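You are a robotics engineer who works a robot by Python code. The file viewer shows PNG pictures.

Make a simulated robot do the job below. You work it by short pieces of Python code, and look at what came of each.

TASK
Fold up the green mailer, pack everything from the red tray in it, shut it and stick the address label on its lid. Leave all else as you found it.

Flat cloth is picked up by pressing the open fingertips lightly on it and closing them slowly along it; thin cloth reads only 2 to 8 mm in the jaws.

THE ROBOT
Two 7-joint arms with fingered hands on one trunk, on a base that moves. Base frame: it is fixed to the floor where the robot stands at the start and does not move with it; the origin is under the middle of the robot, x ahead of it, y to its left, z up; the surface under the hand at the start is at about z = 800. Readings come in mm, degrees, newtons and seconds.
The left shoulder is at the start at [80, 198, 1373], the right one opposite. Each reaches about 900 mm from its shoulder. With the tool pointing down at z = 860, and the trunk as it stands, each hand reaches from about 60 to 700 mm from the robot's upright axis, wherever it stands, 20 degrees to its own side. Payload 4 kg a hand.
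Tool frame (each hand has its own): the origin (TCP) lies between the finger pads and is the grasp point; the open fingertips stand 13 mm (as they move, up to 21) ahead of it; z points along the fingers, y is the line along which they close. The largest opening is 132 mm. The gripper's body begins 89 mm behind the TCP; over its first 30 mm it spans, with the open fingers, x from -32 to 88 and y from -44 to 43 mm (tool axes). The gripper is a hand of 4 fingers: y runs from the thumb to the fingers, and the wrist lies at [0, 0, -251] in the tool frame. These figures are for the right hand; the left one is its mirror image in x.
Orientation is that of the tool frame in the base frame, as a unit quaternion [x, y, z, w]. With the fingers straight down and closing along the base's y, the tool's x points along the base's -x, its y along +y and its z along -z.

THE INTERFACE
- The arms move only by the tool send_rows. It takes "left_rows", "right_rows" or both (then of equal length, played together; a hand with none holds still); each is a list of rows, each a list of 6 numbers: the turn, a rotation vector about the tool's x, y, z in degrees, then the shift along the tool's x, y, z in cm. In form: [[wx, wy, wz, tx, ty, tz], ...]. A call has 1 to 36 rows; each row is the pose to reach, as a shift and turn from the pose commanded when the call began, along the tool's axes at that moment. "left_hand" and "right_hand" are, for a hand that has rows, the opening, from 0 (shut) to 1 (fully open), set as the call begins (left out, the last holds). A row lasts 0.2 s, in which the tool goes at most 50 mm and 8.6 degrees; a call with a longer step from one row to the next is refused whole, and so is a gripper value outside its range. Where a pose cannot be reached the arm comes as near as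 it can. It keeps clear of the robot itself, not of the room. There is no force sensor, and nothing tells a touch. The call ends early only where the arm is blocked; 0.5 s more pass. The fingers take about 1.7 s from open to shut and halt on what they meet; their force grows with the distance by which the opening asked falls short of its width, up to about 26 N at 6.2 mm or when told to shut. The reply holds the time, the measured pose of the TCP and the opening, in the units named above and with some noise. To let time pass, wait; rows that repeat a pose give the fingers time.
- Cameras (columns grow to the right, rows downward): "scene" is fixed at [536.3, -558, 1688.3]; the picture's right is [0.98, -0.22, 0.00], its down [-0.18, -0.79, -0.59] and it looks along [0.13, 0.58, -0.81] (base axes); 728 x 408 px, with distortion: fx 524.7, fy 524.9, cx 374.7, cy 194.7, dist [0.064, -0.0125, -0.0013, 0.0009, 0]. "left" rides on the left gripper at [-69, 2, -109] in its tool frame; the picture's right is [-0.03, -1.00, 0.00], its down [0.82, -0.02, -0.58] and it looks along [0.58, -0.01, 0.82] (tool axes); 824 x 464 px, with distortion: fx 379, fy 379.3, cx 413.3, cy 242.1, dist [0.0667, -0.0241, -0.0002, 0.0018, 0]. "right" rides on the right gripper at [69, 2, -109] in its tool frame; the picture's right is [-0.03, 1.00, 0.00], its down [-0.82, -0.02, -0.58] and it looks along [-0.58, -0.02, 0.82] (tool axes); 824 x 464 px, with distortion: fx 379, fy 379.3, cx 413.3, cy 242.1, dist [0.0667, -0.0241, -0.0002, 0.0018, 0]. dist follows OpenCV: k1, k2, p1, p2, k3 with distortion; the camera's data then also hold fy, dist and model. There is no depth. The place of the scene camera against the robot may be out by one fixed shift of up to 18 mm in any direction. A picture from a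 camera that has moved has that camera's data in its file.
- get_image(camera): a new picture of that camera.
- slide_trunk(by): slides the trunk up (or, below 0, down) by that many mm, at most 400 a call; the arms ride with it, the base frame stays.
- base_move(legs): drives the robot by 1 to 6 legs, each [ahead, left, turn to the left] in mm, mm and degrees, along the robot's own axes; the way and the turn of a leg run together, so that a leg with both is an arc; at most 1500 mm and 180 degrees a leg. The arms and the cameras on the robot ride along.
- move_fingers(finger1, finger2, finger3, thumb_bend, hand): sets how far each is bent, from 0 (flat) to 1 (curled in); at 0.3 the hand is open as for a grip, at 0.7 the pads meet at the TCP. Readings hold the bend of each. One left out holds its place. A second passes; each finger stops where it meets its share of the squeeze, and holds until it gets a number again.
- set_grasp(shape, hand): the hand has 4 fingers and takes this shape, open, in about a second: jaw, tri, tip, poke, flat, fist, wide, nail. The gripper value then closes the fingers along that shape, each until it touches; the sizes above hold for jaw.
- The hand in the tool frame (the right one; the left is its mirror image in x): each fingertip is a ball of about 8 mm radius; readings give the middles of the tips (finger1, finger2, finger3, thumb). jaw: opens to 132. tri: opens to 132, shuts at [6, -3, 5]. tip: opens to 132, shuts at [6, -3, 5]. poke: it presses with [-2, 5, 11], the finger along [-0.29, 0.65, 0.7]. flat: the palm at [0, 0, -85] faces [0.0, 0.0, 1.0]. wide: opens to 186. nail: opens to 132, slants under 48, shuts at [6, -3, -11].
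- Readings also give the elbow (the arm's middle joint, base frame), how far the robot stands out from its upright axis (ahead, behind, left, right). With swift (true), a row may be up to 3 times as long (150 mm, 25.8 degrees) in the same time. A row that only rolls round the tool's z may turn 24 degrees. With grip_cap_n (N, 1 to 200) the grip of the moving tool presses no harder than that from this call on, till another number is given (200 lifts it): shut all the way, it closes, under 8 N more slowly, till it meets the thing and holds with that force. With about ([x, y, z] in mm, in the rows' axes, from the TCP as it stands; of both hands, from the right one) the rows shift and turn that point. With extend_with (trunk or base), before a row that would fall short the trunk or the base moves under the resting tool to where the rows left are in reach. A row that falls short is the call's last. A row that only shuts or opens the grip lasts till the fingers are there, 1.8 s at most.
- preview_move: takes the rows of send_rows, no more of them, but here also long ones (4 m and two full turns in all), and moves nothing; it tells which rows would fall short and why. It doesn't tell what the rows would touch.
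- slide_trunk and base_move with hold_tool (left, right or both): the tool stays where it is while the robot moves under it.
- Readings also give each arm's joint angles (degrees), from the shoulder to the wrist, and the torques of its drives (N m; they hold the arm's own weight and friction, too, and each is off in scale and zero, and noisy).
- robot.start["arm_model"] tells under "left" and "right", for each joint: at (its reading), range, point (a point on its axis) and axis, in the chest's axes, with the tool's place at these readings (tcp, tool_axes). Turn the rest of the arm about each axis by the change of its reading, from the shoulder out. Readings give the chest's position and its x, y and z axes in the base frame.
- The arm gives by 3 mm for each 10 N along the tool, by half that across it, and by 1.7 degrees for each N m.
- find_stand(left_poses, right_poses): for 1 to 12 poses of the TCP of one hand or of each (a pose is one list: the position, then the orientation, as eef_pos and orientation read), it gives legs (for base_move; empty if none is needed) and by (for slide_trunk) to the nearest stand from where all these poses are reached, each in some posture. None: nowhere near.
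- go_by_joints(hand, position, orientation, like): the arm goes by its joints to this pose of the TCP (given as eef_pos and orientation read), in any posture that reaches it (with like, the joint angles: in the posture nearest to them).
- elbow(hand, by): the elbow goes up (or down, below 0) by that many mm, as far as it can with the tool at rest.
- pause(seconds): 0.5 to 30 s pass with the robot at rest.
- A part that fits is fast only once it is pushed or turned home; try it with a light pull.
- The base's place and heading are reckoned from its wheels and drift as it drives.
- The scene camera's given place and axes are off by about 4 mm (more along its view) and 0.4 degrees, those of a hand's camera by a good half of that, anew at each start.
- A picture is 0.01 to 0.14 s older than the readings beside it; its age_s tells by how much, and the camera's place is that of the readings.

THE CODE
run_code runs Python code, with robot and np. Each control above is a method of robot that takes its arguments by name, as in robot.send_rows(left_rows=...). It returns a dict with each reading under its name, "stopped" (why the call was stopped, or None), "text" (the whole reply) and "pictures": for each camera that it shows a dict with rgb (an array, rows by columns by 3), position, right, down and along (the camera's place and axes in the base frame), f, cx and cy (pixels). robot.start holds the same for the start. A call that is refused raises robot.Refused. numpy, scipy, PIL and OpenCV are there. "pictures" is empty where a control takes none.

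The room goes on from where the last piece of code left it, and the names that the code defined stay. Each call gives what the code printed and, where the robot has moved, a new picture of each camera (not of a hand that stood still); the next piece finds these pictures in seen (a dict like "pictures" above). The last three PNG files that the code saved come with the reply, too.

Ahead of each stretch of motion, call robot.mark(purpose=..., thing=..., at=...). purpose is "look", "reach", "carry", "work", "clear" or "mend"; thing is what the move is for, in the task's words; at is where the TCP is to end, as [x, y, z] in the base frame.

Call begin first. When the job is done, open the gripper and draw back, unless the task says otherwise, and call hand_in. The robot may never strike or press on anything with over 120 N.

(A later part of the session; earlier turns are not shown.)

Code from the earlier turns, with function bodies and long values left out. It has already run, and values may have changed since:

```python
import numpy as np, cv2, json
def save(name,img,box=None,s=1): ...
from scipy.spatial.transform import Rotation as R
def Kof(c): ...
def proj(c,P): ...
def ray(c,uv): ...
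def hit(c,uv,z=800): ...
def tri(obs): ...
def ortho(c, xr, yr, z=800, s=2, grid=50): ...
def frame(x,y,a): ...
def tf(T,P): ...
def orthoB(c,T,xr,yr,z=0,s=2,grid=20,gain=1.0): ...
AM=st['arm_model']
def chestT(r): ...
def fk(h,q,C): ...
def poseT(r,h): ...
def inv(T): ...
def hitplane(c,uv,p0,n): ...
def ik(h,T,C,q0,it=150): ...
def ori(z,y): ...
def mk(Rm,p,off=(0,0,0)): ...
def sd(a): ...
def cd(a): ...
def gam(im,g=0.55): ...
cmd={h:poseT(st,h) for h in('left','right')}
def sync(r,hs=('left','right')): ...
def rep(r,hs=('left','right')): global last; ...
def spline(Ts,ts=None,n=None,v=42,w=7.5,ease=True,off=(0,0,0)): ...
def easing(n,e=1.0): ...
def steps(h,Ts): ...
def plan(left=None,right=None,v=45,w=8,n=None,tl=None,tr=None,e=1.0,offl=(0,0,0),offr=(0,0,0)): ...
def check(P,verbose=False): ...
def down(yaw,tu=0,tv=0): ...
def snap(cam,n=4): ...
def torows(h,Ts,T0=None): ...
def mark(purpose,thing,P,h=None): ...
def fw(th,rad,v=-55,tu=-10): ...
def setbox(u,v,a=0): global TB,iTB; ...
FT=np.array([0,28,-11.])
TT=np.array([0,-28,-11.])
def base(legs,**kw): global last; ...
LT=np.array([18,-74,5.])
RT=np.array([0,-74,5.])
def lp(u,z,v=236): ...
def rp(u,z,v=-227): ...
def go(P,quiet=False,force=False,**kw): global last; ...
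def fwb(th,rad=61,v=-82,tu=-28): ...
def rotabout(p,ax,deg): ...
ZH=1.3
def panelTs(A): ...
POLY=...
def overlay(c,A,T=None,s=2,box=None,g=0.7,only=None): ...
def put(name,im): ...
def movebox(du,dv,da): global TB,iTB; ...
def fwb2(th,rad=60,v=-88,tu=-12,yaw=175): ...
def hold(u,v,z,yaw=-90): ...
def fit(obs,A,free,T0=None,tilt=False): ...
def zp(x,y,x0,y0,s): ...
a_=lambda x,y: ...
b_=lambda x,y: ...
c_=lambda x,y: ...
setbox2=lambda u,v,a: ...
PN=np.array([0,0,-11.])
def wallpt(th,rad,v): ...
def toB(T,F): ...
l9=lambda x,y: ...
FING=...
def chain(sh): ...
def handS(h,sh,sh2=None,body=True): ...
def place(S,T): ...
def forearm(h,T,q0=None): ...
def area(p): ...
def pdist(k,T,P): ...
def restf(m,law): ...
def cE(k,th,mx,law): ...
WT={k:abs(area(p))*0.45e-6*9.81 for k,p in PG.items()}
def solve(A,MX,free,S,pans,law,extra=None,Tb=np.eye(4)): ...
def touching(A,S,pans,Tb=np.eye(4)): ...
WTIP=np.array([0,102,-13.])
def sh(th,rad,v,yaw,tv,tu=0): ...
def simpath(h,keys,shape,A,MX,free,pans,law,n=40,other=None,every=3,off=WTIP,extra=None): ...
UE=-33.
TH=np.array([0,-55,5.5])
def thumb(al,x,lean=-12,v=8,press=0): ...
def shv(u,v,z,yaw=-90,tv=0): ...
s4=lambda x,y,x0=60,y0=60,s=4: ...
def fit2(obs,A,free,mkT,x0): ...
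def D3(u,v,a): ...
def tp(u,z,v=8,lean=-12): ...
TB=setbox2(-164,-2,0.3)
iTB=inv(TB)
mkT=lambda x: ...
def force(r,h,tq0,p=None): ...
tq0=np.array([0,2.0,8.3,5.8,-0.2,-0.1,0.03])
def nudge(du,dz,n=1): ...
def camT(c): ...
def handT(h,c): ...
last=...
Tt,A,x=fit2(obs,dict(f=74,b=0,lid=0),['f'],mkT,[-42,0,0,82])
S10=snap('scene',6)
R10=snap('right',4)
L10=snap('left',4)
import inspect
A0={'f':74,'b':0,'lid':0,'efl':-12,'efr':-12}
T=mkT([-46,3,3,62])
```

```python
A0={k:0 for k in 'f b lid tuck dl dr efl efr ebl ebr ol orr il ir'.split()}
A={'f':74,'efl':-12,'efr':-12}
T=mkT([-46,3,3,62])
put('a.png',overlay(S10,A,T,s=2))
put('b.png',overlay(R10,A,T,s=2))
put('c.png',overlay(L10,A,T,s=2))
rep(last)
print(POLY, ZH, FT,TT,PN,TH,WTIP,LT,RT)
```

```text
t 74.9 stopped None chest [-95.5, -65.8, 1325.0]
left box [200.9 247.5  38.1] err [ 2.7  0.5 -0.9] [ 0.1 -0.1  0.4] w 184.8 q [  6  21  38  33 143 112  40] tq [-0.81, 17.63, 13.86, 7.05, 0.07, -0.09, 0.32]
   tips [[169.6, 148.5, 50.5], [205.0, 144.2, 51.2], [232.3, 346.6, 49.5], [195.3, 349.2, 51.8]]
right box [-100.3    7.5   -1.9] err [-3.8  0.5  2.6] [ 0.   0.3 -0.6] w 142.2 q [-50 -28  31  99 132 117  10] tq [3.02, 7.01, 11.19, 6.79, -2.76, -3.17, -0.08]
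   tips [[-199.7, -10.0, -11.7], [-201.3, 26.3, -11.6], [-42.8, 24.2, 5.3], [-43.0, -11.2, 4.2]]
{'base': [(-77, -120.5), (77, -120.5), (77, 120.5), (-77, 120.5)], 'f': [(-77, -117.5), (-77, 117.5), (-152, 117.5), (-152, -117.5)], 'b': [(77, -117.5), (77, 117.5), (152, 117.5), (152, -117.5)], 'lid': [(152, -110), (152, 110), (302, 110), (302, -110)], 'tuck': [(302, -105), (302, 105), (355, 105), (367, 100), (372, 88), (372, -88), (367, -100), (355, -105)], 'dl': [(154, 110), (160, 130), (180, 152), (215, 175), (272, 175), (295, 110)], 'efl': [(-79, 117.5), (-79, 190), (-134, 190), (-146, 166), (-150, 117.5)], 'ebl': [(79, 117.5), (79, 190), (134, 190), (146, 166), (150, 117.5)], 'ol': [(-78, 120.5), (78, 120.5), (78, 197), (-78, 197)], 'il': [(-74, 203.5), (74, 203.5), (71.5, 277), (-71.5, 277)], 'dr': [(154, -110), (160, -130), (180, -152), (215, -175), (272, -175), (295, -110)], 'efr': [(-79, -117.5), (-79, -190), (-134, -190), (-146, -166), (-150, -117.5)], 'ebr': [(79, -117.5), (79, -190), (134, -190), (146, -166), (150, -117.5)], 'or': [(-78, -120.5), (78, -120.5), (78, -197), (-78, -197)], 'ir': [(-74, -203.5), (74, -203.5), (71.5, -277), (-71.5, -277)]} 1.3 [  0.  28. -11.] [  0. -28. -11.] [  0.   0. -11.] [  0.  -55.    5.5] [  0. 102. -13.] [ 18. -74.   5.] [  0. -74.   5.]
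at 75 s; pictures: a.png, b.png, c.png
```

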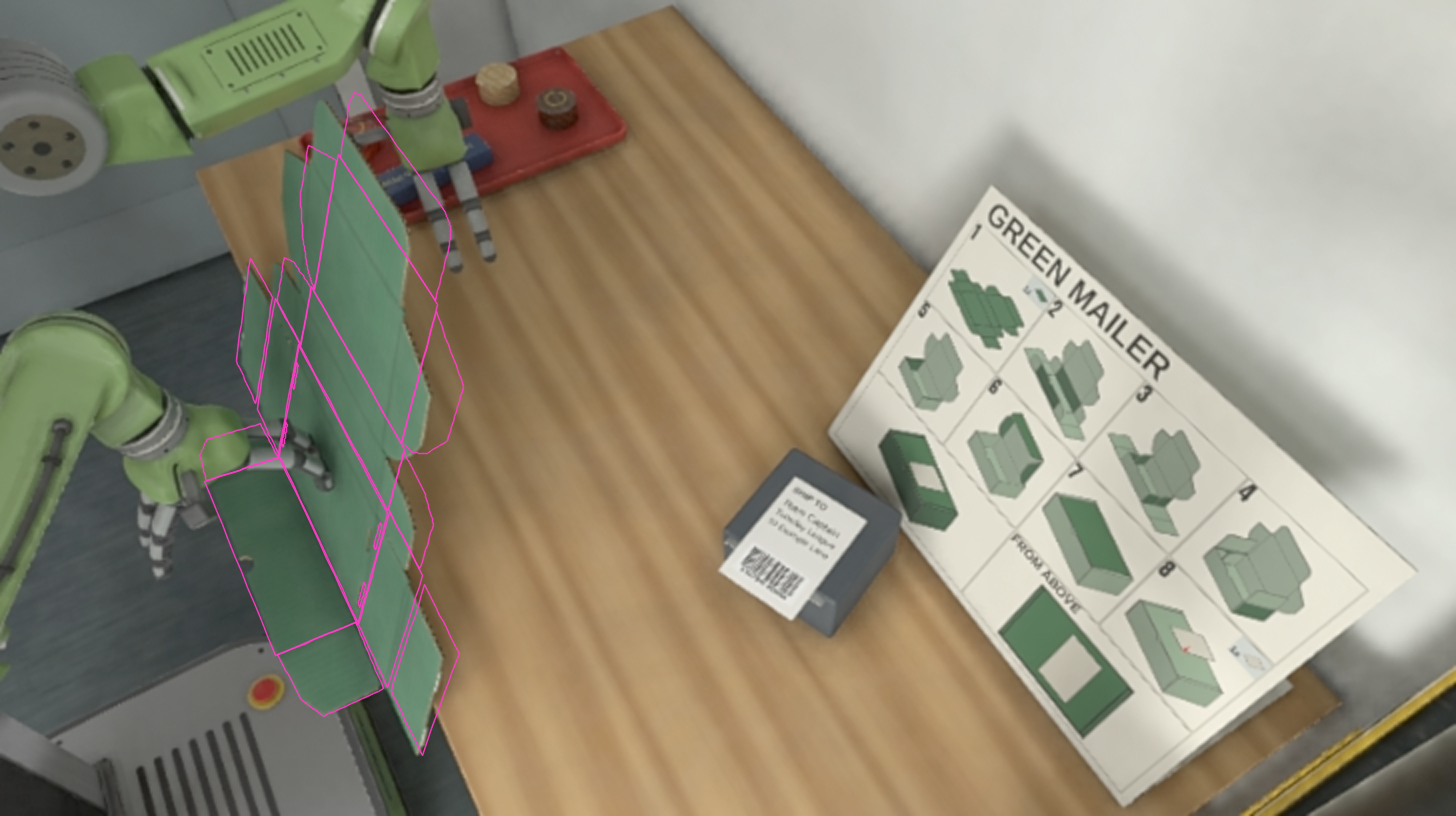

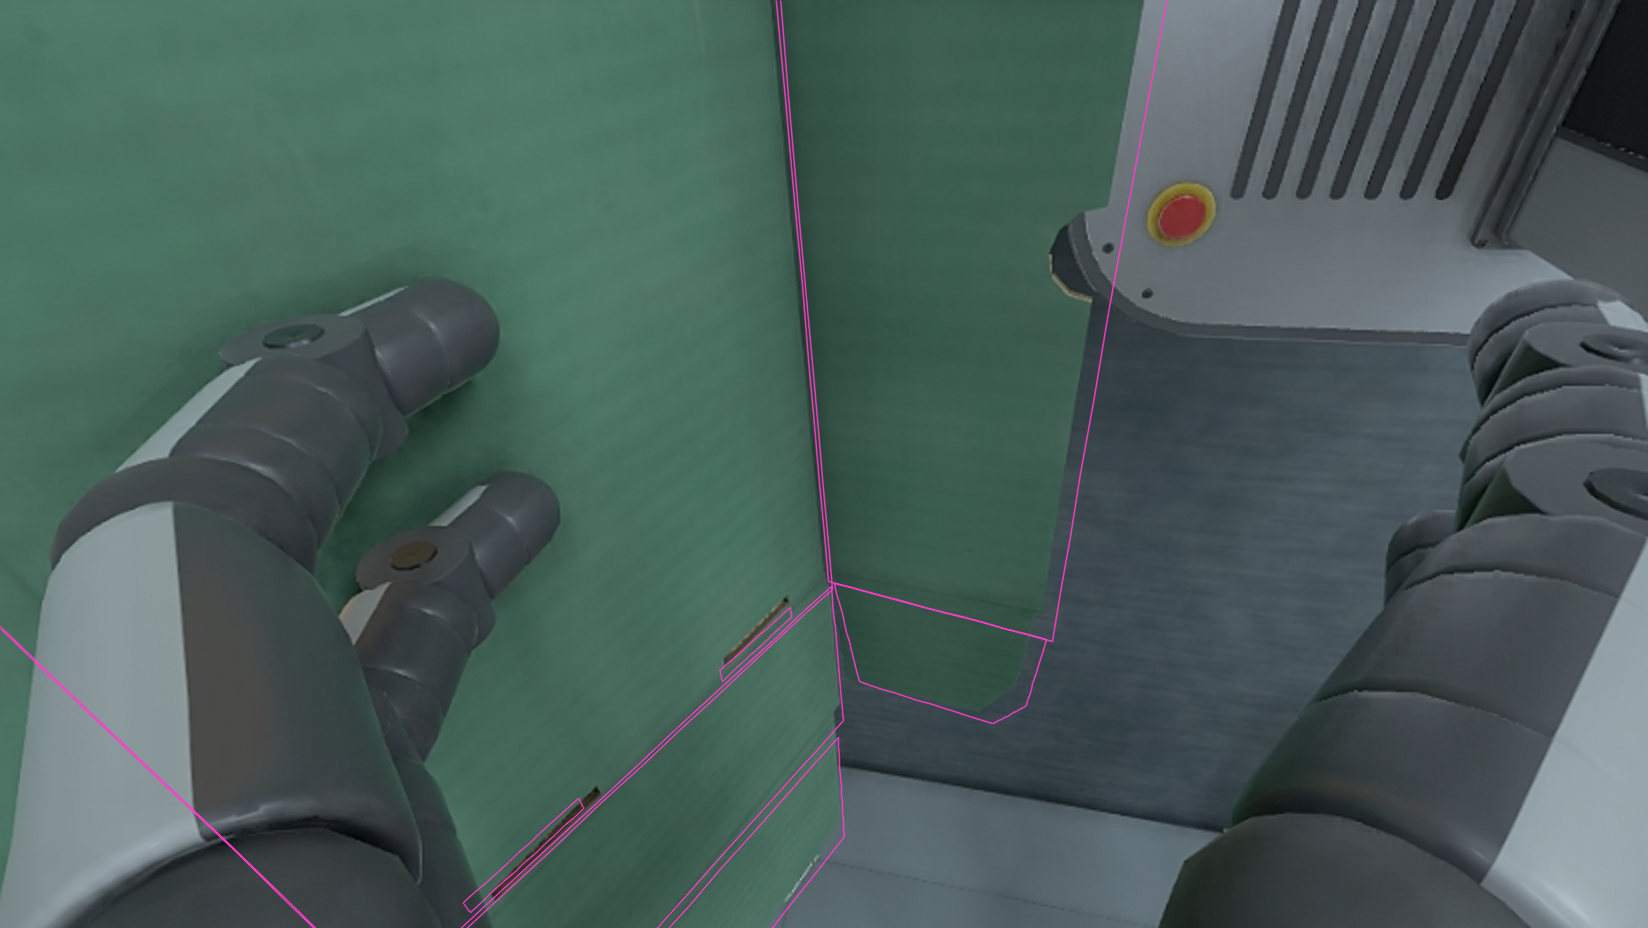

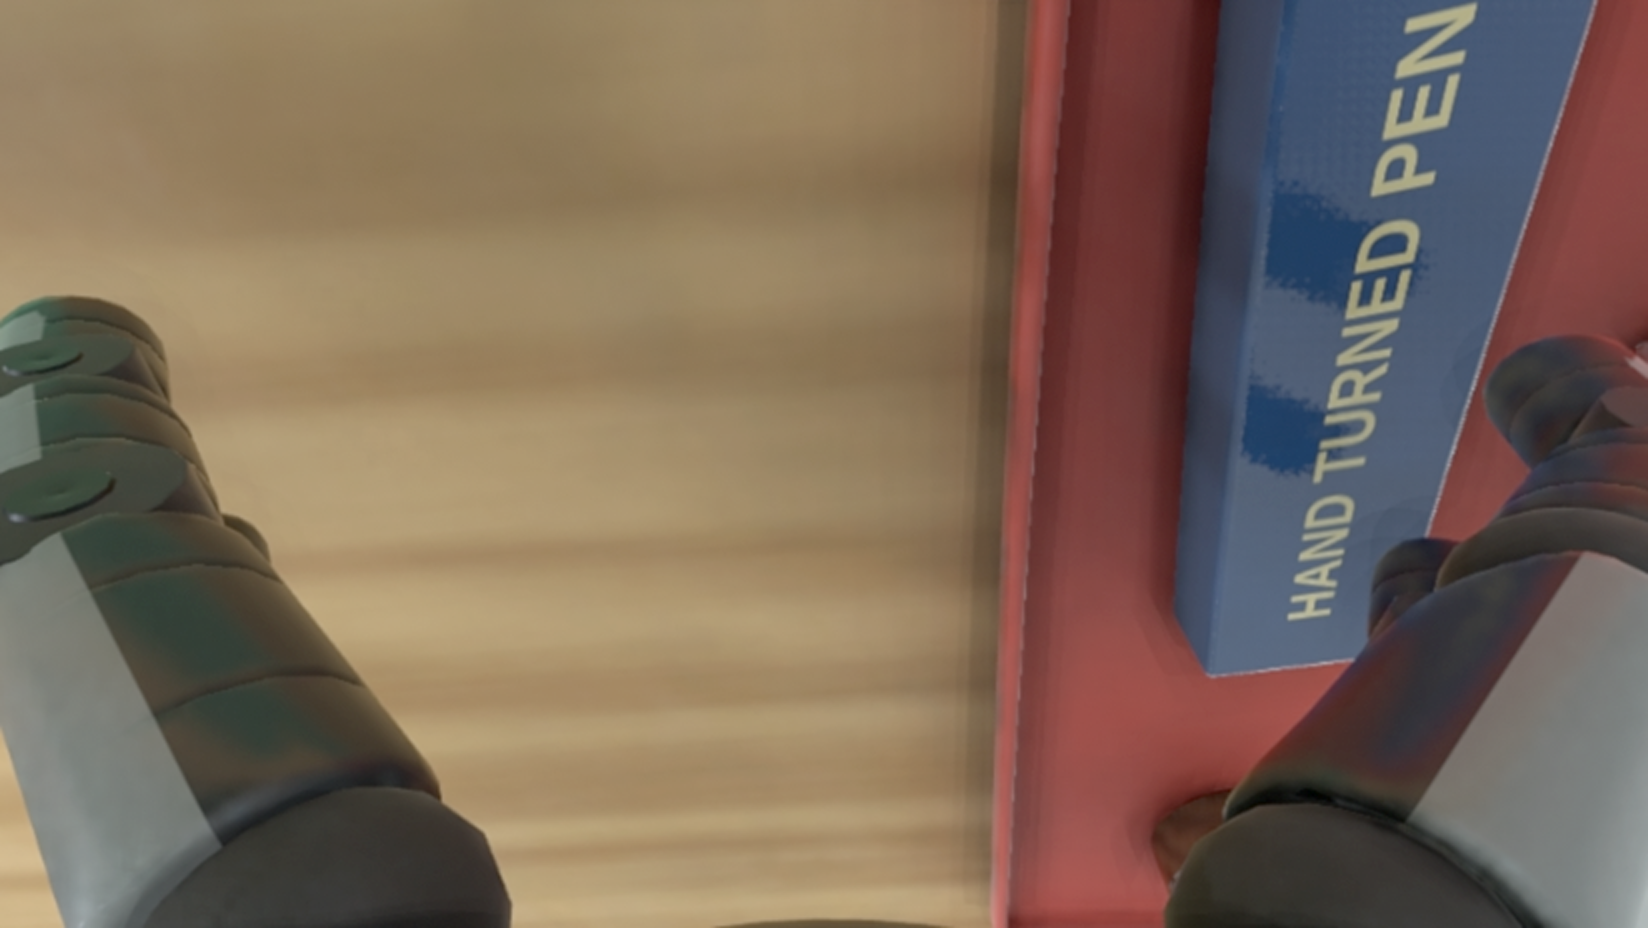

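```python
for h in ['left','right']:
    print(h,[j['range'] for j in robot.start['arm_model'][h]['joints']] if 'joints' in robot.start['arm_model'][h] else robot.start['arm_model'][h])
T=mkT([-46,3,2,67.5])
put('a.png',overlay(S10,A,T,s=4,box=(80,30,280,390)))
put('b.png',cv2.resize(gam(S10['rgb'],0.7),None,fx=4,fy=4,interpolation=cv2.INTER_CUBIC)[120:1560,320:1120])
print(tf(iTB@T,[372,0,1.3]),tf(iTB@T,[302,0,1.3]))
```

```text
left {'at': [41.72, -11.11, 55.06, 74.04, 105.83, 163.87, 154.09], 'range': [[-107.0, 107.0], [-66.0, 124.0], [-26.0, 95.0], [2.0, 147.0], [-164.0, 164.0], [-164.0, 164.0], [-172.0, 172.0]], 'point': [[78.2, 196.5, 100.4], [78.3, 196.6, 0.4], [54.4, 175.1, -164.5], [160.9, 270.0, -260.2], [237.8, 338.6, -246.0], [374.5, 460.5, -148.4], [374.5, 460.5, -218.4]], 'axis': [[-0.0012, -0.0007, 1.0], [0.6654, -0.7465, 0.0003], [0.6654, -0.7465, 0.0003], [0.6654, -0.7465, 0.0003], [-0.6585, -0.5873, -0.4706], [-0.7794, -0.3781, 0.4996], [-0.0007, 0.0001, 1.0]], 'slides': [False, False, False, False, False, False, False], 'tcp': [374.6, 460.5, -399.7], 'tool_axes': [[-1.0, 0.0002, -0.0007], [0.0002, 1.0, -0.0001], [0.0007, -0.0001, -1.0]]}
right {'at': [-12.71, -52.77, 94.26, 76.57, 105.82, 163.87, 28.52], 'range': [[-107.0, 107.0], [-66.0, 124.0], [-26.0, 95.0], [2.0, 147.0], [-164.0, 164.0], [-164.0, 164.0], [-172.0, 172.0]], 'point': [[78.2, -198.6, 100.1], [78.3, -198.5, 0.1], [-52.0, -227.8, -101.7], [83.0, -197.4, -203.4], [183.6, -174.7, -189.2], [362.1, -134.5, -91.3], [362.2, -134.4, -161.3]], 'axis': [[0.0012, 0.0007, -1.0], [0.2199, -0.9755, -0.0004], [0.2199, -0.9755, -0.0004], [0.2199, -0.9755, -0.0004], [0.8603, 0.1937, 0.4716], [0.7616, 0.4139, -0.4987], [0.0015, 0.0007, -1.0]], 'slides': [False, False, False, False, False, False, False],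 'tcp': [362.4, -134.3, -342.7], 'tool_axes': [[-1.0, 0.0, -0.0015], [0.0, 1.0, 0.0007], [0.0015, 0.0007, -1.0]]}
[103.09558804  15.98261277 331.96087812] [ 76.3240662   13.539648   267.32870702]
at 75 s; pictures: a.png, b.png
```

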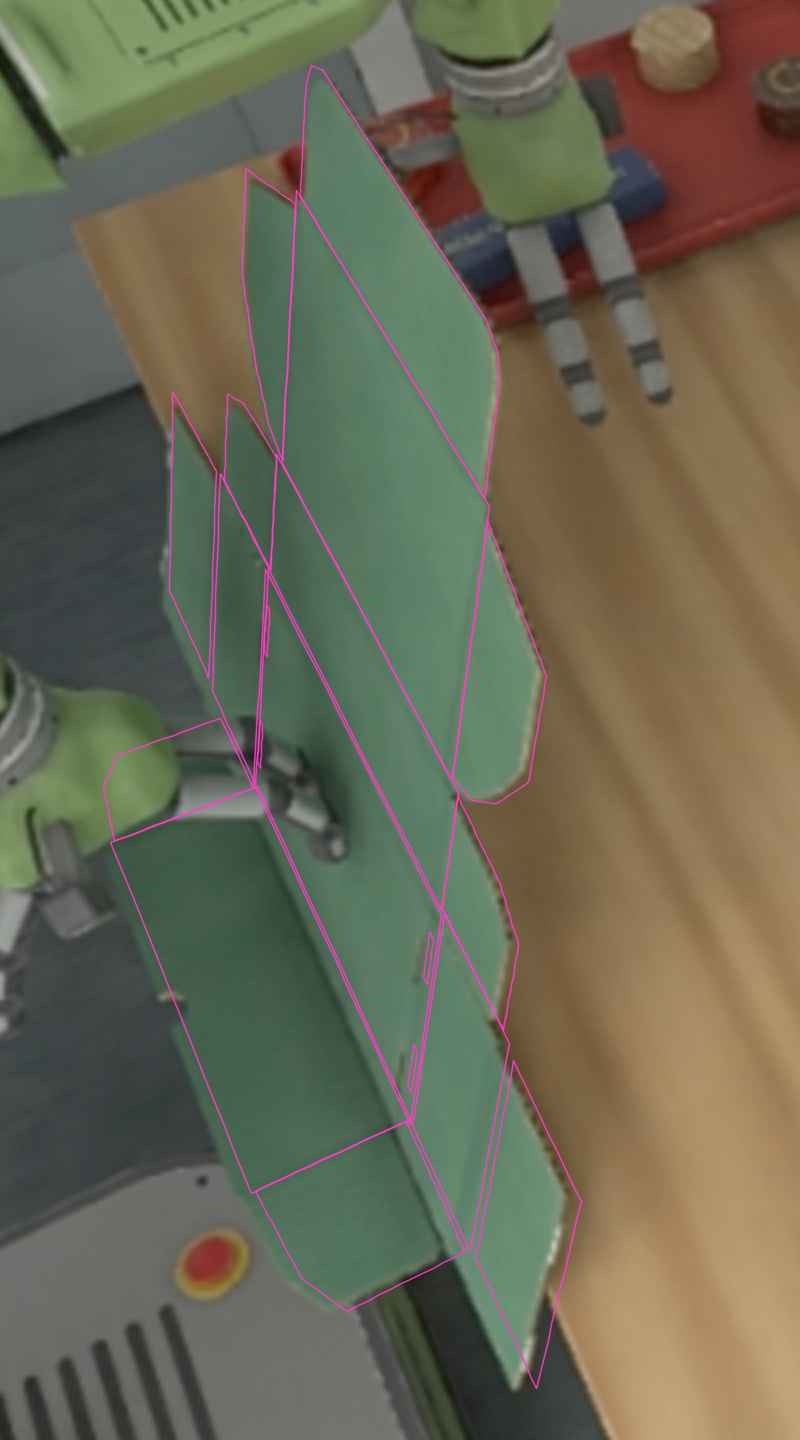

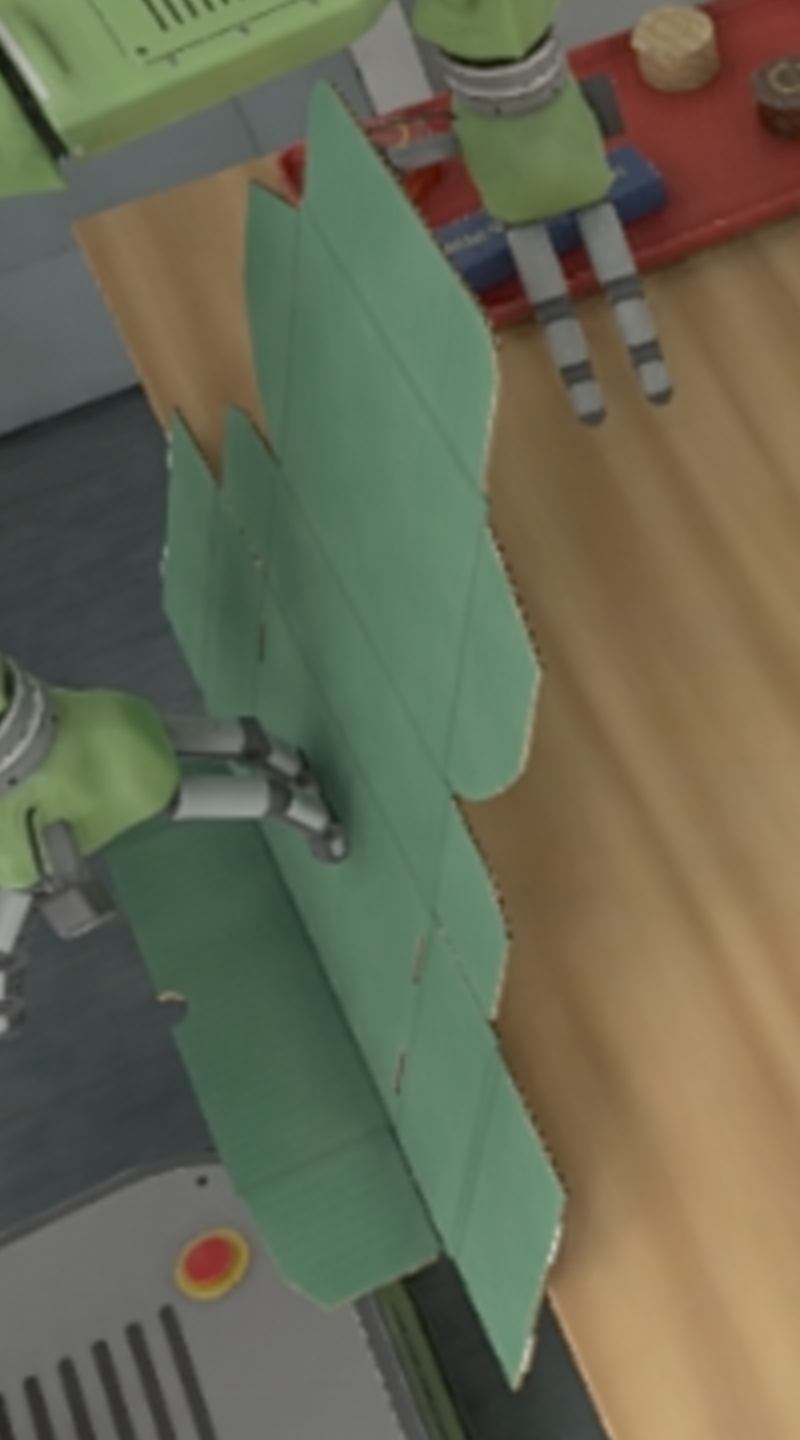

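```python
q=lambda x,y:s4(x,y,80,30,4)
r2=lambda x,y:s4(x,y,0,0,2)
obs=[(S10,'ir',(-71.5,-277),q(516,1389)),(S10,'ir',(71.5,-277),q(565,1197)),(S10,'il',(71.5,277),q(177,405)),(S10,'ebl',(134,190),q(231,404)),
(S10,'dl',(272,175),q(250,179)),(S10,'dr',(272,-175),q(541,672)),(S10,'lid',(300,110),q(300,208)),(S10,'lid',(300,-108),q(486,495)),(S10,'lid',(153,-112),q(455,797)),
(R10,'base',(-56,-114),r2(787,601)),(R10,'base',(-25,-114),r2(725,663)),(R10,'base',(25,-114),r2(597,791)),(R10,'f',(-142,0),r2(1050,258))]
Tc,A,xc=fit2(obs,A,['f','b'],mkT,[-46,3,2,67])
PT=panelTs(A); Ttk=iTB@Tc@PT['tuck']; print('tuck top',tf(Ttk,[372,0,1.3]),tf(Ttk,[302,0,1.3]))
put('a.png',overlay(S10,A,Tc,s=4,box=(80,30,280,390)))
C=chestT(last); q0=last['left_joint angles']
for v in (30,70):
  for yaw in (180,0):
    for lean in (23,10,0,-15):
        p=tf(Ttk,[350,v,1.3]); Tq=TB@mk(down(yaw,lean,0),p,(0,0,5))
        qq,e,ea=ik('left',Tq,C,q0)
        print(v,yaw,lean,qq.round(),round(e),round(ea))
```

```text
pose [-103.4   66.8    2.8  -34.2] {'f': -138.9, 'b': 95.9} res [-70.7 -32.8  -7.2  -9.5 -20.2  -6.8 -10.9  -0.6  -1.5   5.9   2.8   3.8
   1.3   6.2   3.5   9.   -5.3  -4.7  19.  -17.7   0.3 -36.8 -20.2 -89.1
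  -5.8 109.6]
tuck top [113.05025829  69.09593953 257.11666219] [ 79.8352326   69.45099763 195.49981383]
30 180 23 [-10.  16.  85.   2. 111. 164. -62.] 16 8
30 180 10 [-11.  10.  95.   2. 113. 158. -57.] 0 0
30 180 0 [-12.  -6.  95.  28. 111. 158. -57.] 0 0
30 180 -15 [-15. -25.  95.  53. 123. 139. -40.] 0 0
30 0 23 [-10.  16.  85.   2. 111. 164. 118.] 16 8
30 0 10 [-11.   9.  93.   6. 108. 164. 118.] 0 0
30 0 0 [-12.  -5.  92.  32. 106. 164. 118.] 0 0
30 0 -15 [-15. -15.  76.  70. 107. 158. 124.] 0 0
70 180 23 [ -6.  13.  89.   2. 109. 164. -67.] 17 9
70 180 10 [ -7.   8.  95.   5. 107. 164. -67.] 3 0
70 180 0 [ -7.  -8.  95.  31. 107. 163. -66.] 0 0
70 180 -15 [ -9. -27.  95.  56. 123. 140. -47.] 0 0
70 0 23 [ -6.  13.  89.   2. 109. 164. 113.] 17 9
70 0 10 [ -7.   8.  95.   5. 107. 164. 113.] 3 0
70 0 0 [ -7.  -8.  95.  32. 106. 164. 113.] 0 0
70 0 -15 [ -9. -17.  77.  71. 108. 158. 118.] 0 0
at 75 s; pictures: a.png
```

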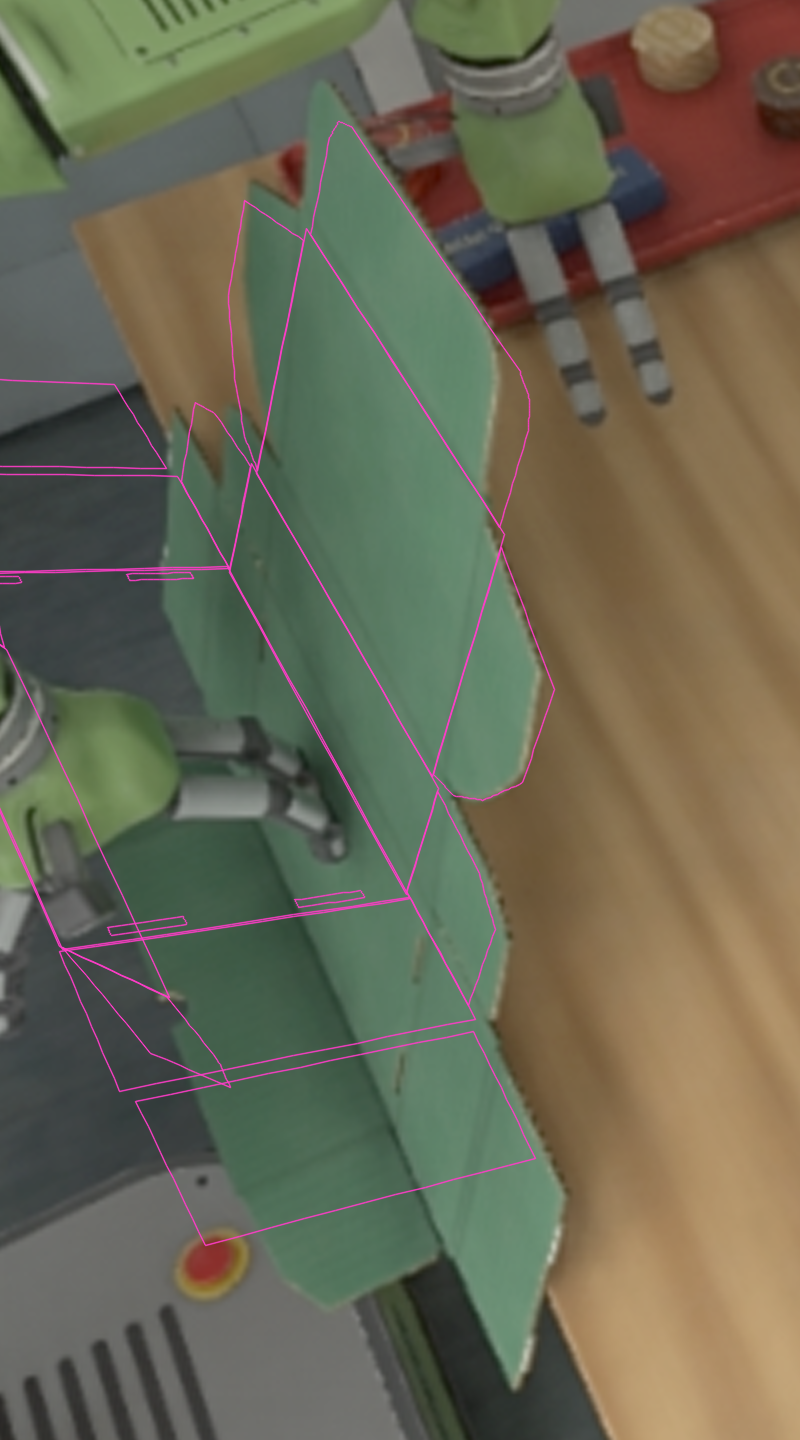

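```python
A={'f':74,'efl':-12,'efr':-12}
obs=obs[:9]+[(R10,'base',(-56,114),r2(787,601)),(R10,'base',(-25,114),r2(725,663)),(R10,'base',(25,114),r2(597,791)),(R10,'f',(-142,0),r2(1050,258))]
Tc,A,xc=fit2(obs,A,['f','b'],mkT,[-46,3,2,67])
PT=panelTs(A); Ttk=iTB@Tc@PT['tuck']; print('tuck top',tf(Ttk,[372,0,1.3]),tf(Ttk,[302,0,1.3]))
put('a.png',overlay(S10,A,Tc,s=4,box=(80,30,280,390)))
put('b.png',overlay(R10,A,Tc,s=1))
C=chestT(last); q0=last['left_joint angles']
for v in (30,70):
  for yaw in (180,):
    for lean in (23,10,0,-15,-30):
        p=tf(Ttk,[350,v,1.3]); Tq=TB@mk(down(yaw,lean,0),p,(0,0,5))
        qq,e,ea=ik('left',Tq,C,q0)
        print(v,yaw,lean,qq.round(),round(e),round(ea))
```

```text
pose [-52.5   5.1   2.6  66.2] {'f': 73.7, 'b': 0.8} res [ 3.5  0.4  3.3  0.6 -1.5 -1.2 -0.9 -0.5 -0.6 -0.3  1.3  0.6 -0.4 -1.6
  0.5  2.7 -0.3 -3.1  0.3 -0.1  0.5  0.   1.1 -0.1  0.4  0.1]
tuck top [104.08552259  21.68727192 324.38523109] [ 76.76405783  18.56752435 260.01283997]
30 180 23 [-15.  14.  95.   2. 114. 164. -55.] 28 15
30 180 10 [-17.  16.  95.   2. 109. 164. -56.] 20 4
30 180 0 [-19.  10.  95.  13. 106. 164. -56.] 23 0
30 180 -15 [-22. -13.  95.  50. 101. 162. -54.] 0 0
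30 180 -30 [-26. -30.  95.  69. 117. 134. -30.] 0 0
70 180 23 [-11.  13.  95.   2. 112. 164. -60.] 35 15
70 180 10 [-12.  15.  95.   2. 108. 164. -61.] 30 4
70 180 0 [-14.   4.  95.  21. 106. 164. -60.] 32 2
70 180 -15 [-16. -17.  95.  55. 101. 164. -61.] 1 0
70 180 -30 [-19. -34.  95.  74. 121. 134. -35.] 0 0
at 75 s; pictures: a.png, b.png
```

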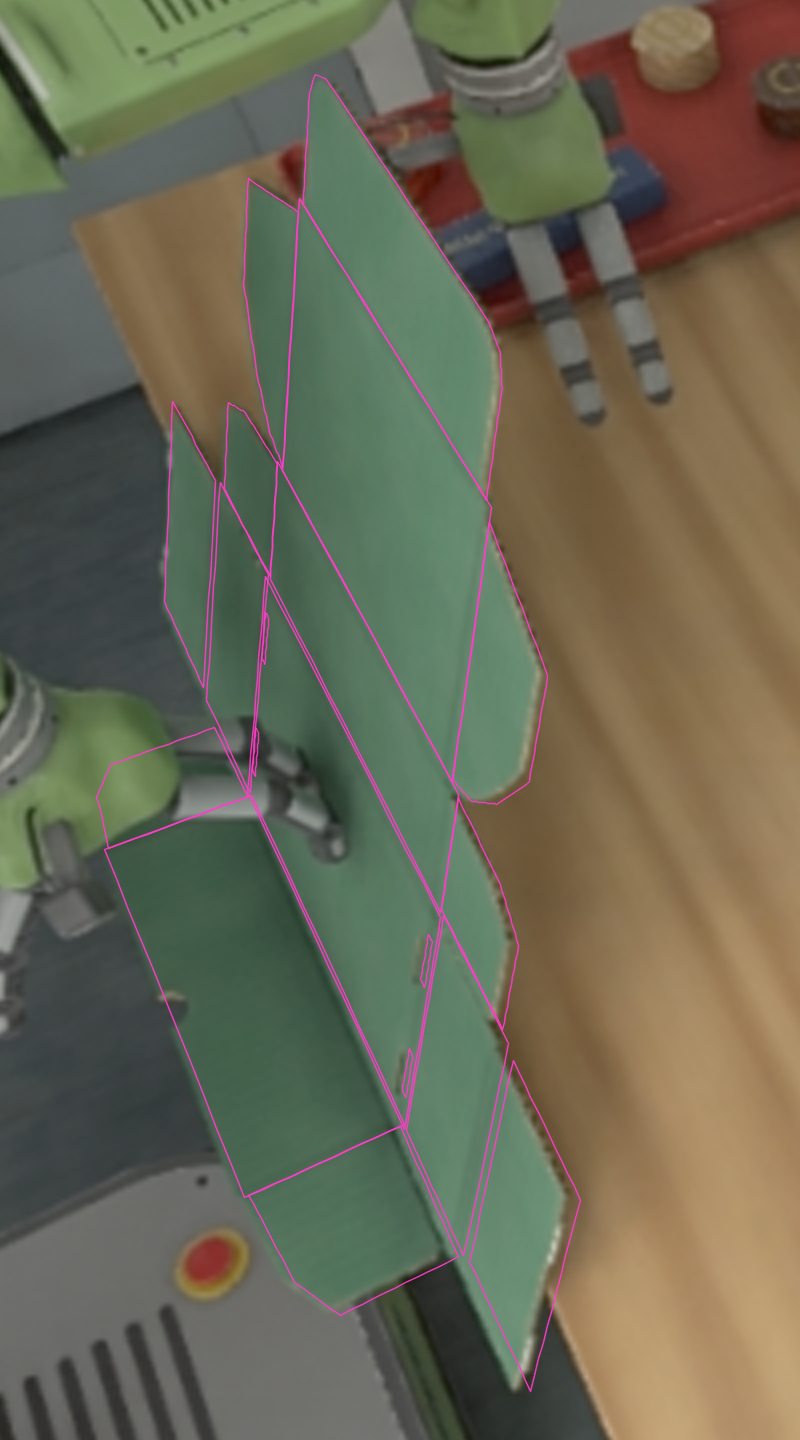

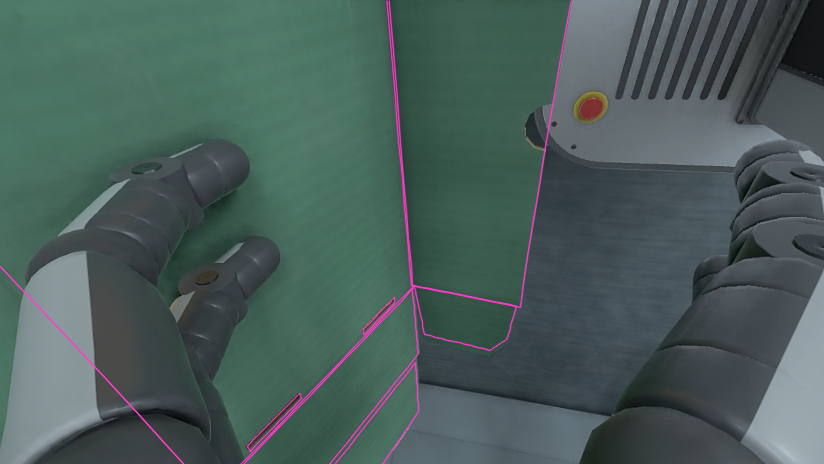

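```python
rng=np.random.default_rng(0)
def sols(h,T,C,n=40):
    m=AM[h]; lo,hi=np.array(m['range']).T; out=[]
    for i in range(n):
        q0=lo+(hi-lo)*rng.random(7); q0[0]=rng.uniform(-40,50)
        qq,e,ea=ik(h,T,C,q0,it=80)
        if e<1 and ea<1: out.append(qq)
    return out
def flapgrip(al,pitch,sweep,flip,ub=243,vb=158,slide=-52.5):
    # hand z: pointing -v, pitched out of the blank's plane by pitch (toward its outer face), swept in plane toward -u_b by sweep
    Tb=iTB@mkT([slide,5,2.6,al])
    z=np.array([-sd(sweep)*cd(pitch),-cd(sweep)*cd(pitch),-sd(pitch)]); y=np.array([0,0,1.])*flip; y=y-z*(y@z); y/=np.linalg.norm(y)
    return Tb@mk(ori(z,y),[ub,vb,1.3],(0,0,5))
for al,pitch,sweep in [(66,0,0),(66,20,0),(66,20,30),(66,20,50),(66,30,70),(20,25,0),(20,25,-30),(20,30,30)]:
    T=TB@flapgrip(al,pitch,sweep,1); S=sols('left',T,C,30)
    print(al,pitch,sweep,'z',(iTB@T)[:3,2].round(2),len(S))
    seen_=set()
    for s in S:
        k=(s[5]>0,s[4]>0)
        if k not in seen_: seen_.add(k); print('    ',s.round())
```

```text
66 0 0 z [ 0.02 -1.    0.04] 0
66 20 0 z [ 0.33 -0.94 -0.1 ] 19
     [  37.   15.  -20.  108. -145.  138.  -18.]
     [  37.    1.    7.   93.  140. -138.  -94.]
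66 20 30 z [ 0.14 -0.83 -0.53] 4
     [  29.  -14.   56.   68.  134. -160.  -85.]
66 20 50 z [ 0.03 -0.64 -0.77] 4
     [  21.  -21.   81.   52.  118. -164.  -91.]
     [ 21. -21.  82.  51. 150. 163. -59.]
66 30 70 z [ 0.13 -0.33 -0.93] 16
     [ 11. -34.  93.  59. 144. 146. -49.]
     [  11.  -35.   94.   57.   79. -144. -114.]
20 25 0 z [ 0.18 -0.91 -0.38] 21
     [  25.   25.   15.   39. -157.  121.   11.]
     [  25.   30.    1.   50.  108. -123.  -82.]
20 25 -30 z [ 0.6  -0.76 -0.23] 16
     [  27.  -13.   62.   19.  108.  -89. -100.]
     [  27.  -12.   65.   15. -124.   89.   26.]
20 30 30 z [-0.2  -0.77 -0.61] 8
     [  18.   63.  -12.   19.   87. -126. -105.]
at 75 s; pictures: none, as the robot has not moved
```

```python
print(FING)
r=last
print(r['text'])
print(force(r,'right',tq0,tf(poseT(r,'right'),[0,-57,5])))
```

```text
{'wide': [(35, -95), (67.6, -54), (91, -27), (102, -13)], 'open': [(35, -95), (60.5, -48), (73.3, -13), (74, 5)], 'j92': [(35, -95), (63, -49), (61, -14), (55, 5.5)], 'n40': [(35, -95), (66.5, -50), (51, -18), (28, -11)], 'n0': [(35, -95), (50, -42), (30, -14), (7, -11)], 'j0': [(35, -95), (46, -43), (24, -12), (8, 5)]}
clock: 74.9
left_eef_pos: [395.5, 371.3, 838.1]
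left_orientation: [0.995, 0.103, 0.001, -0.001]
left_width: 184.8
left_shape: wide
left_bend: [0.01, 0.02, 0.02, 0.0]
left_fingertips: [[-17.9, 102.2, -12.6], [17.7, 101.8, -13.2], [18.1, -102.4, -11.2], [-18.9, -100.1, -13.6]]
left_joint angles: [5.5, 21.3, 37.5, 33.4, 143.0, 112.5, 40.2]
left_joint torques: [-0.81, 17.63, 13.86, 7.05, 0.07, -0.09, 0.32]
left_elbow: [119.2, 236.9, 1112.8]
right_eef_pos: [191.1, 44.9, 798.1]
right_orientation: [0.809, -0.579, 0.059, -0.083]
right_width: 142.2
right_shape: fingers
right_bend: [0.06, 0.04, 0.4, 0.34]
right_fingertips: [[18.5, 99.1, -10.5], [-17.7, 101.0, -11.0], [-17.3, -57.6, 4.6], [18.1, -57.6, 5.7]]
right_joint angles: [-49.6, -27.9, 31.3, 99.4, 132.0, 116.8, 9.5]
right_joint torques: [3.02, 7.01, 11.19, 6.79, -2.76, -3.17, -0.08]
right_elbow: [36.4, -255.4, 1010.0]
trunk travel left (down, up): [-736.0, 104.0]
robot x, y, heading: [-96.3, -63.6, 19.1]
stands out: [667.0, 275.0, 362.0, 341.0]
chest position: [-95.5, -65.8, 1325.0]
chest axes: [[0.9437, 0.3308, 0.0007], [-0.3308, 0.9437, -0.0005], [-0.0009, 0.0002, 1.0]]
(array([16.45539257,  0.94942374, -3.31933717]), array([-0.1,  0.2,  0.1, -0.1, -0.1,  0.1, -0. ]))
at 75 s; pictures: none, as the robot has not moved
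```

```python
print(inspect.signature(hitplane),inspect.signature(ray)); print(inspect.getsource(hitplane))
Th=handT('right',R10); Tb=iTB@Th
def ontool(c,Th,uv,x):
    o=tf(inv(Th),c['position']); d=Th[:3,:3].T@ray(c,uv); t=(x-o[0])/d[0]; return o+t*d
for nm,uv,x in [('thumb DIP',(293,337),27),('thumb tip',(438,335),18),('f3 DIP',(414,555),-9),('f3 tip',(513,515),-18)]:
    p=ontool(R10,Th,r2(*uv),x); pb=tf(Tb,p); pl=tf(inv(Tc)@Th,p)
    print(nm,p.round(1),'TB',pb.round(1),'blank',pl.round(1))
print('tips in blank',tf(inv(Tc)@poseT(last,'right'),last['right_fingertips']).round(1))
print('corner in blank',tf(inv(Tc)@TB,[UE,7,0]).round(1))
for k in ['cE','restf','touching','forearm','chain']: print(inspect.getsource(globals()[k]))
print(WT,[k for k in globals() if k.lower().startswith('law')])
put('a.png',cv2.resize(gam(R10['rgb'],0.6)[100:464,0:400],None,fx=3,fy=3,interpolation=cv2.INTER_CUBIC))
```

```text
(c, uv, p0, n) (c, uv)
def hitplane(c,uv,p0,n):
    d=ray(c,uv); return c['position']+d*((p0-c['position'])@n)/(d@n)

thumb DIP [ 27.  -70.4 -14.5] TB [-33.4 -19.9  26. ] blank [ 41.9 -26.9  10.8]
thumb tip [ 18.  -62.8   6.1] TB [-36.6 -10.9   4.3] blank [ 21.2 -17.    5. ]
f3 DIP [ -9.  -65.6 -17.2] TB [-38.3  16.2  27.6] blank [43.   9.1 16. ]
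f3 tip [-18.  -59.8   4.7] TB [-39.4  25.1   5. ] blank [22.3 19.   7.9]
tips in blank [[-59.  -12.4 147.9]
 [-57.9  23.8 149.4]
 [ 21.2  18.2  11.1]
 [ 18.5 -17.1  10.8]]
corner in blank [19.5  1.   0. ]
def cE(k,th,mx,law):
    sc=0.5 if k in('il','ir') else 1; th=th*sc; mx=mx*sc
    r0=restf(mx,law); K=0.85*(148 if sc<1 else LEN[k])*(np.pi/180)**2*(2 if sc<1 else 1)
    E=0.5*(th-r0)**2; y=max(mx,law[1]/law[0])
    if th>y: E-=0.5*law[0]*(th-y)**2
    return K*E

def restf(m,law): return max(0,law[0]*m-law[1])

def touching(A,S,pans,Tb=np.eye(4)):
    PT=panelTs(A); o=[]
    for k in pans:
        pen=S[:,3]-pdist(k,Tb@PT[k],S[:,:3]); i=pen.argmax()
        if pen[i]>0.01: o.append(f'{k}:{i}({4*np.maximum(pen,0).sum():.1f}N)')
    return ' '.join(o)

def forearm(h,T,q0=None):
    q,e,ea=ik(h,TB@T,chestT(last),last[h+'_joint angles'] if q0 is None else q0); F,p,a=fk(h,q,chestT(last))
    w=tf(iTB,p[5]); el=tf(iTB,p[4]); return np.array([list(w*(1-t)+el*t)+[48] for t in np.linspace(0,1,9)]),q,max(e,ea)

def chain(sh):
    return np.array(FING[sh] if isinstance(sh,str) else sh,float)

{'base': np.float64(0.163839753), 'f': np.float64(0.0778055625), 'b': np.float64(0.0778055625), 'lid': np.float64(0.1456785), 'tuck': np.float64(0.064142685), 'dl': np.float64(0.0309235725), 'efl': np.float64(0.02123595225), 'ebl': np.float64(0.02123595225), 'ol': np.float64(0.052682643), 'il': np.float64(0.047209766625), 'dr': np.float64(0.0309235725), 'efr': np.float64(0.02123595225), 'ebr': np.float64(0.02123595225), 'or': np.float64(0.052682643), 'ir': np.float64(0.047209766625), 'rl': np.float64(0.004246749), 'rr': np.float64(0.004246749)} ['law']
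at 75 s; pictures: a.png
```

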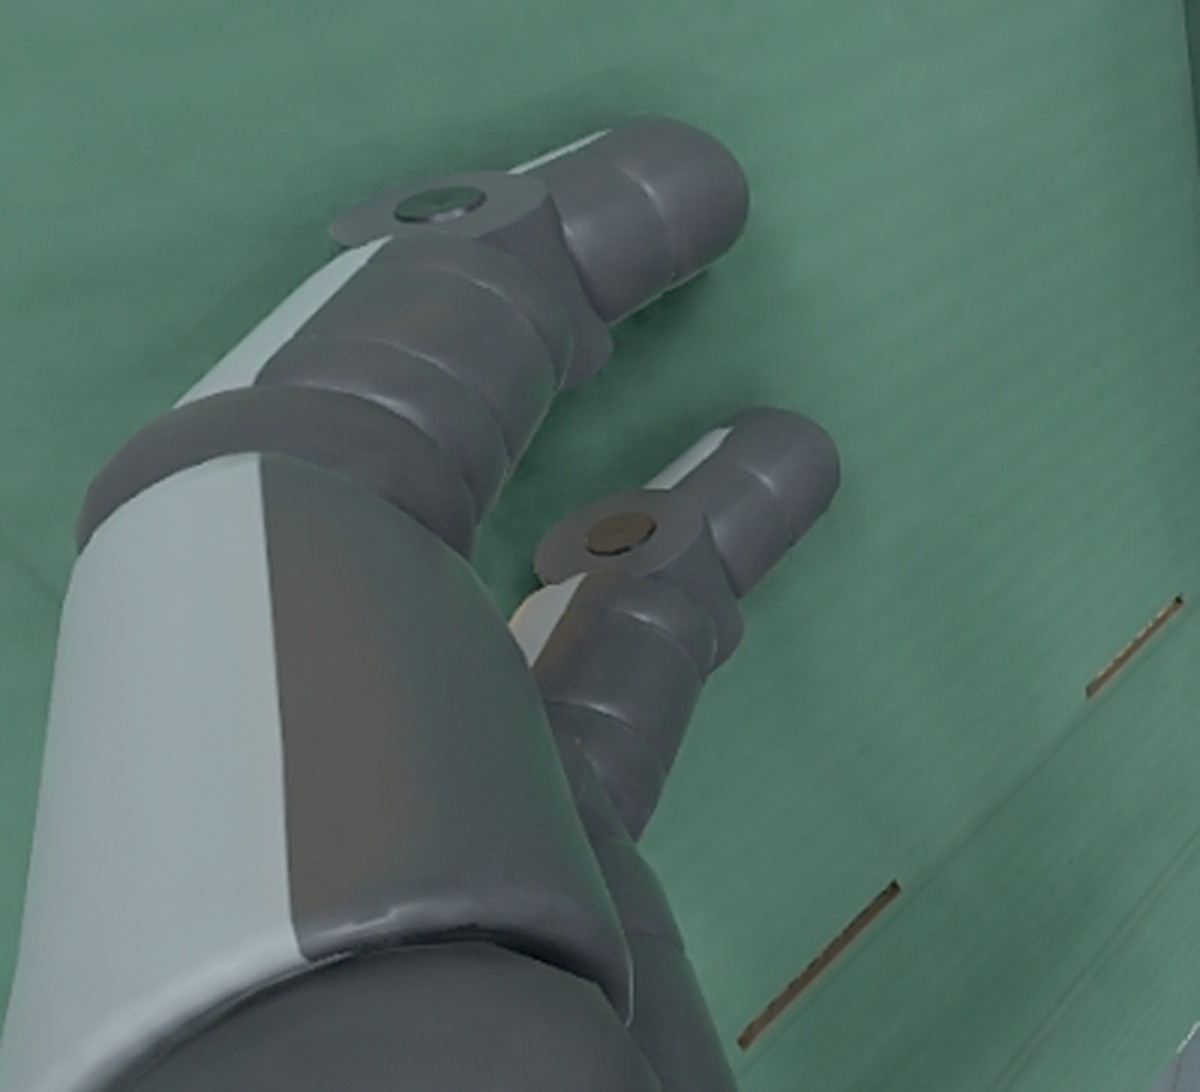

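```python
off=np.array([0,-60,5.5]); T0=iTB@cmd['right']; p0=tf(T0,off); print(p0)
def rp(du,dz,dl):
    return mk(R.from_rotvec([0,np.radians(dl),0]).as_matrix()@T0[:3,:3],p0+[du,0,dz],off)
Wr=[rp(-2,0,0),rp(-4,0,0.5),rp(-6,0,1.5),rp(-8,0,3),rp(-10,0,5),rp(-12,0.5,7),rp(-13.5,1.7,8.5),rp(-14.5,3.5,9.5),rp(-15,5.5,10),rp(-15,8,10),rp(-15,11,10)]
TL0=iTB@cmd['left']; print(tf(TL0,WTIP))
Ll=[]
for s in [0.3,0.7,1.0]+[1.0]*8:
    T=TL0.copy(); T[:3,3]+=np.array([15,70,0])*s; Ll.append(T)
P={'left':[TB@T for T in Ll],'right':[TB@T for T in Wr]}
print(steps('left',P['left']),steps('right',P['right']))
mark('mend','green mailer',P,'right')
r=go(P)
print(force(r,'right',tq0,tf(poseT(r,'right'),[0,-57,5])),r['right_bend'])
```

```text
[-36.66762966   7.           2.59488965]
[184. 146.  52.]
(np.float64(28.63564212655268), np.float64(6.286599792684578e-16)) (np.float64(3.299656861920484), np.float64(2.0000000000000013))
t 77.5 stopped None chest [-92.1, -62.9, 1326.1]
left box [216.  317.3  36.4] err [ 2.8  0.3 -2.6] [0.1 0.1 0.4] w 184.8 q [ 13  31  30  28 145 108  35] tq [-1.01, 19.14, 13.78, 6.68, 0.06, -0.08, 0.26]
   tips [[184.8, 218.4, 48.8], [220.2, 214.1, 49.3], [247.5, 416.4, 47.8], [210.5, 419.0, 50.3]]
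right box [-108.7    8.1   21. ] err [3.1 1.1 4. ] [ 0.4  0.5 -0.1] w 162.6 q [-44 -27  38  96 130 133  -5] tq [0.04, 4.58, 9.54, 5.45, -0.13, 0.09, 0.02]
   tips [[-213.6, -9.4, 30.9], [-213.1, 26.3, 31.7], [-43.7, 25.9, 18.9], [-35.1, -9.8, 21.0]]
(array([0.60475994, 1.46541858, 0.45278383]), array([ 0.3,  1.7,  0.5, -0.8, -0.1,  0.4,  0.1])) [0.0, 0.0, 0.35, 0.2]
at 77 s; pictures: scene, right, left
```

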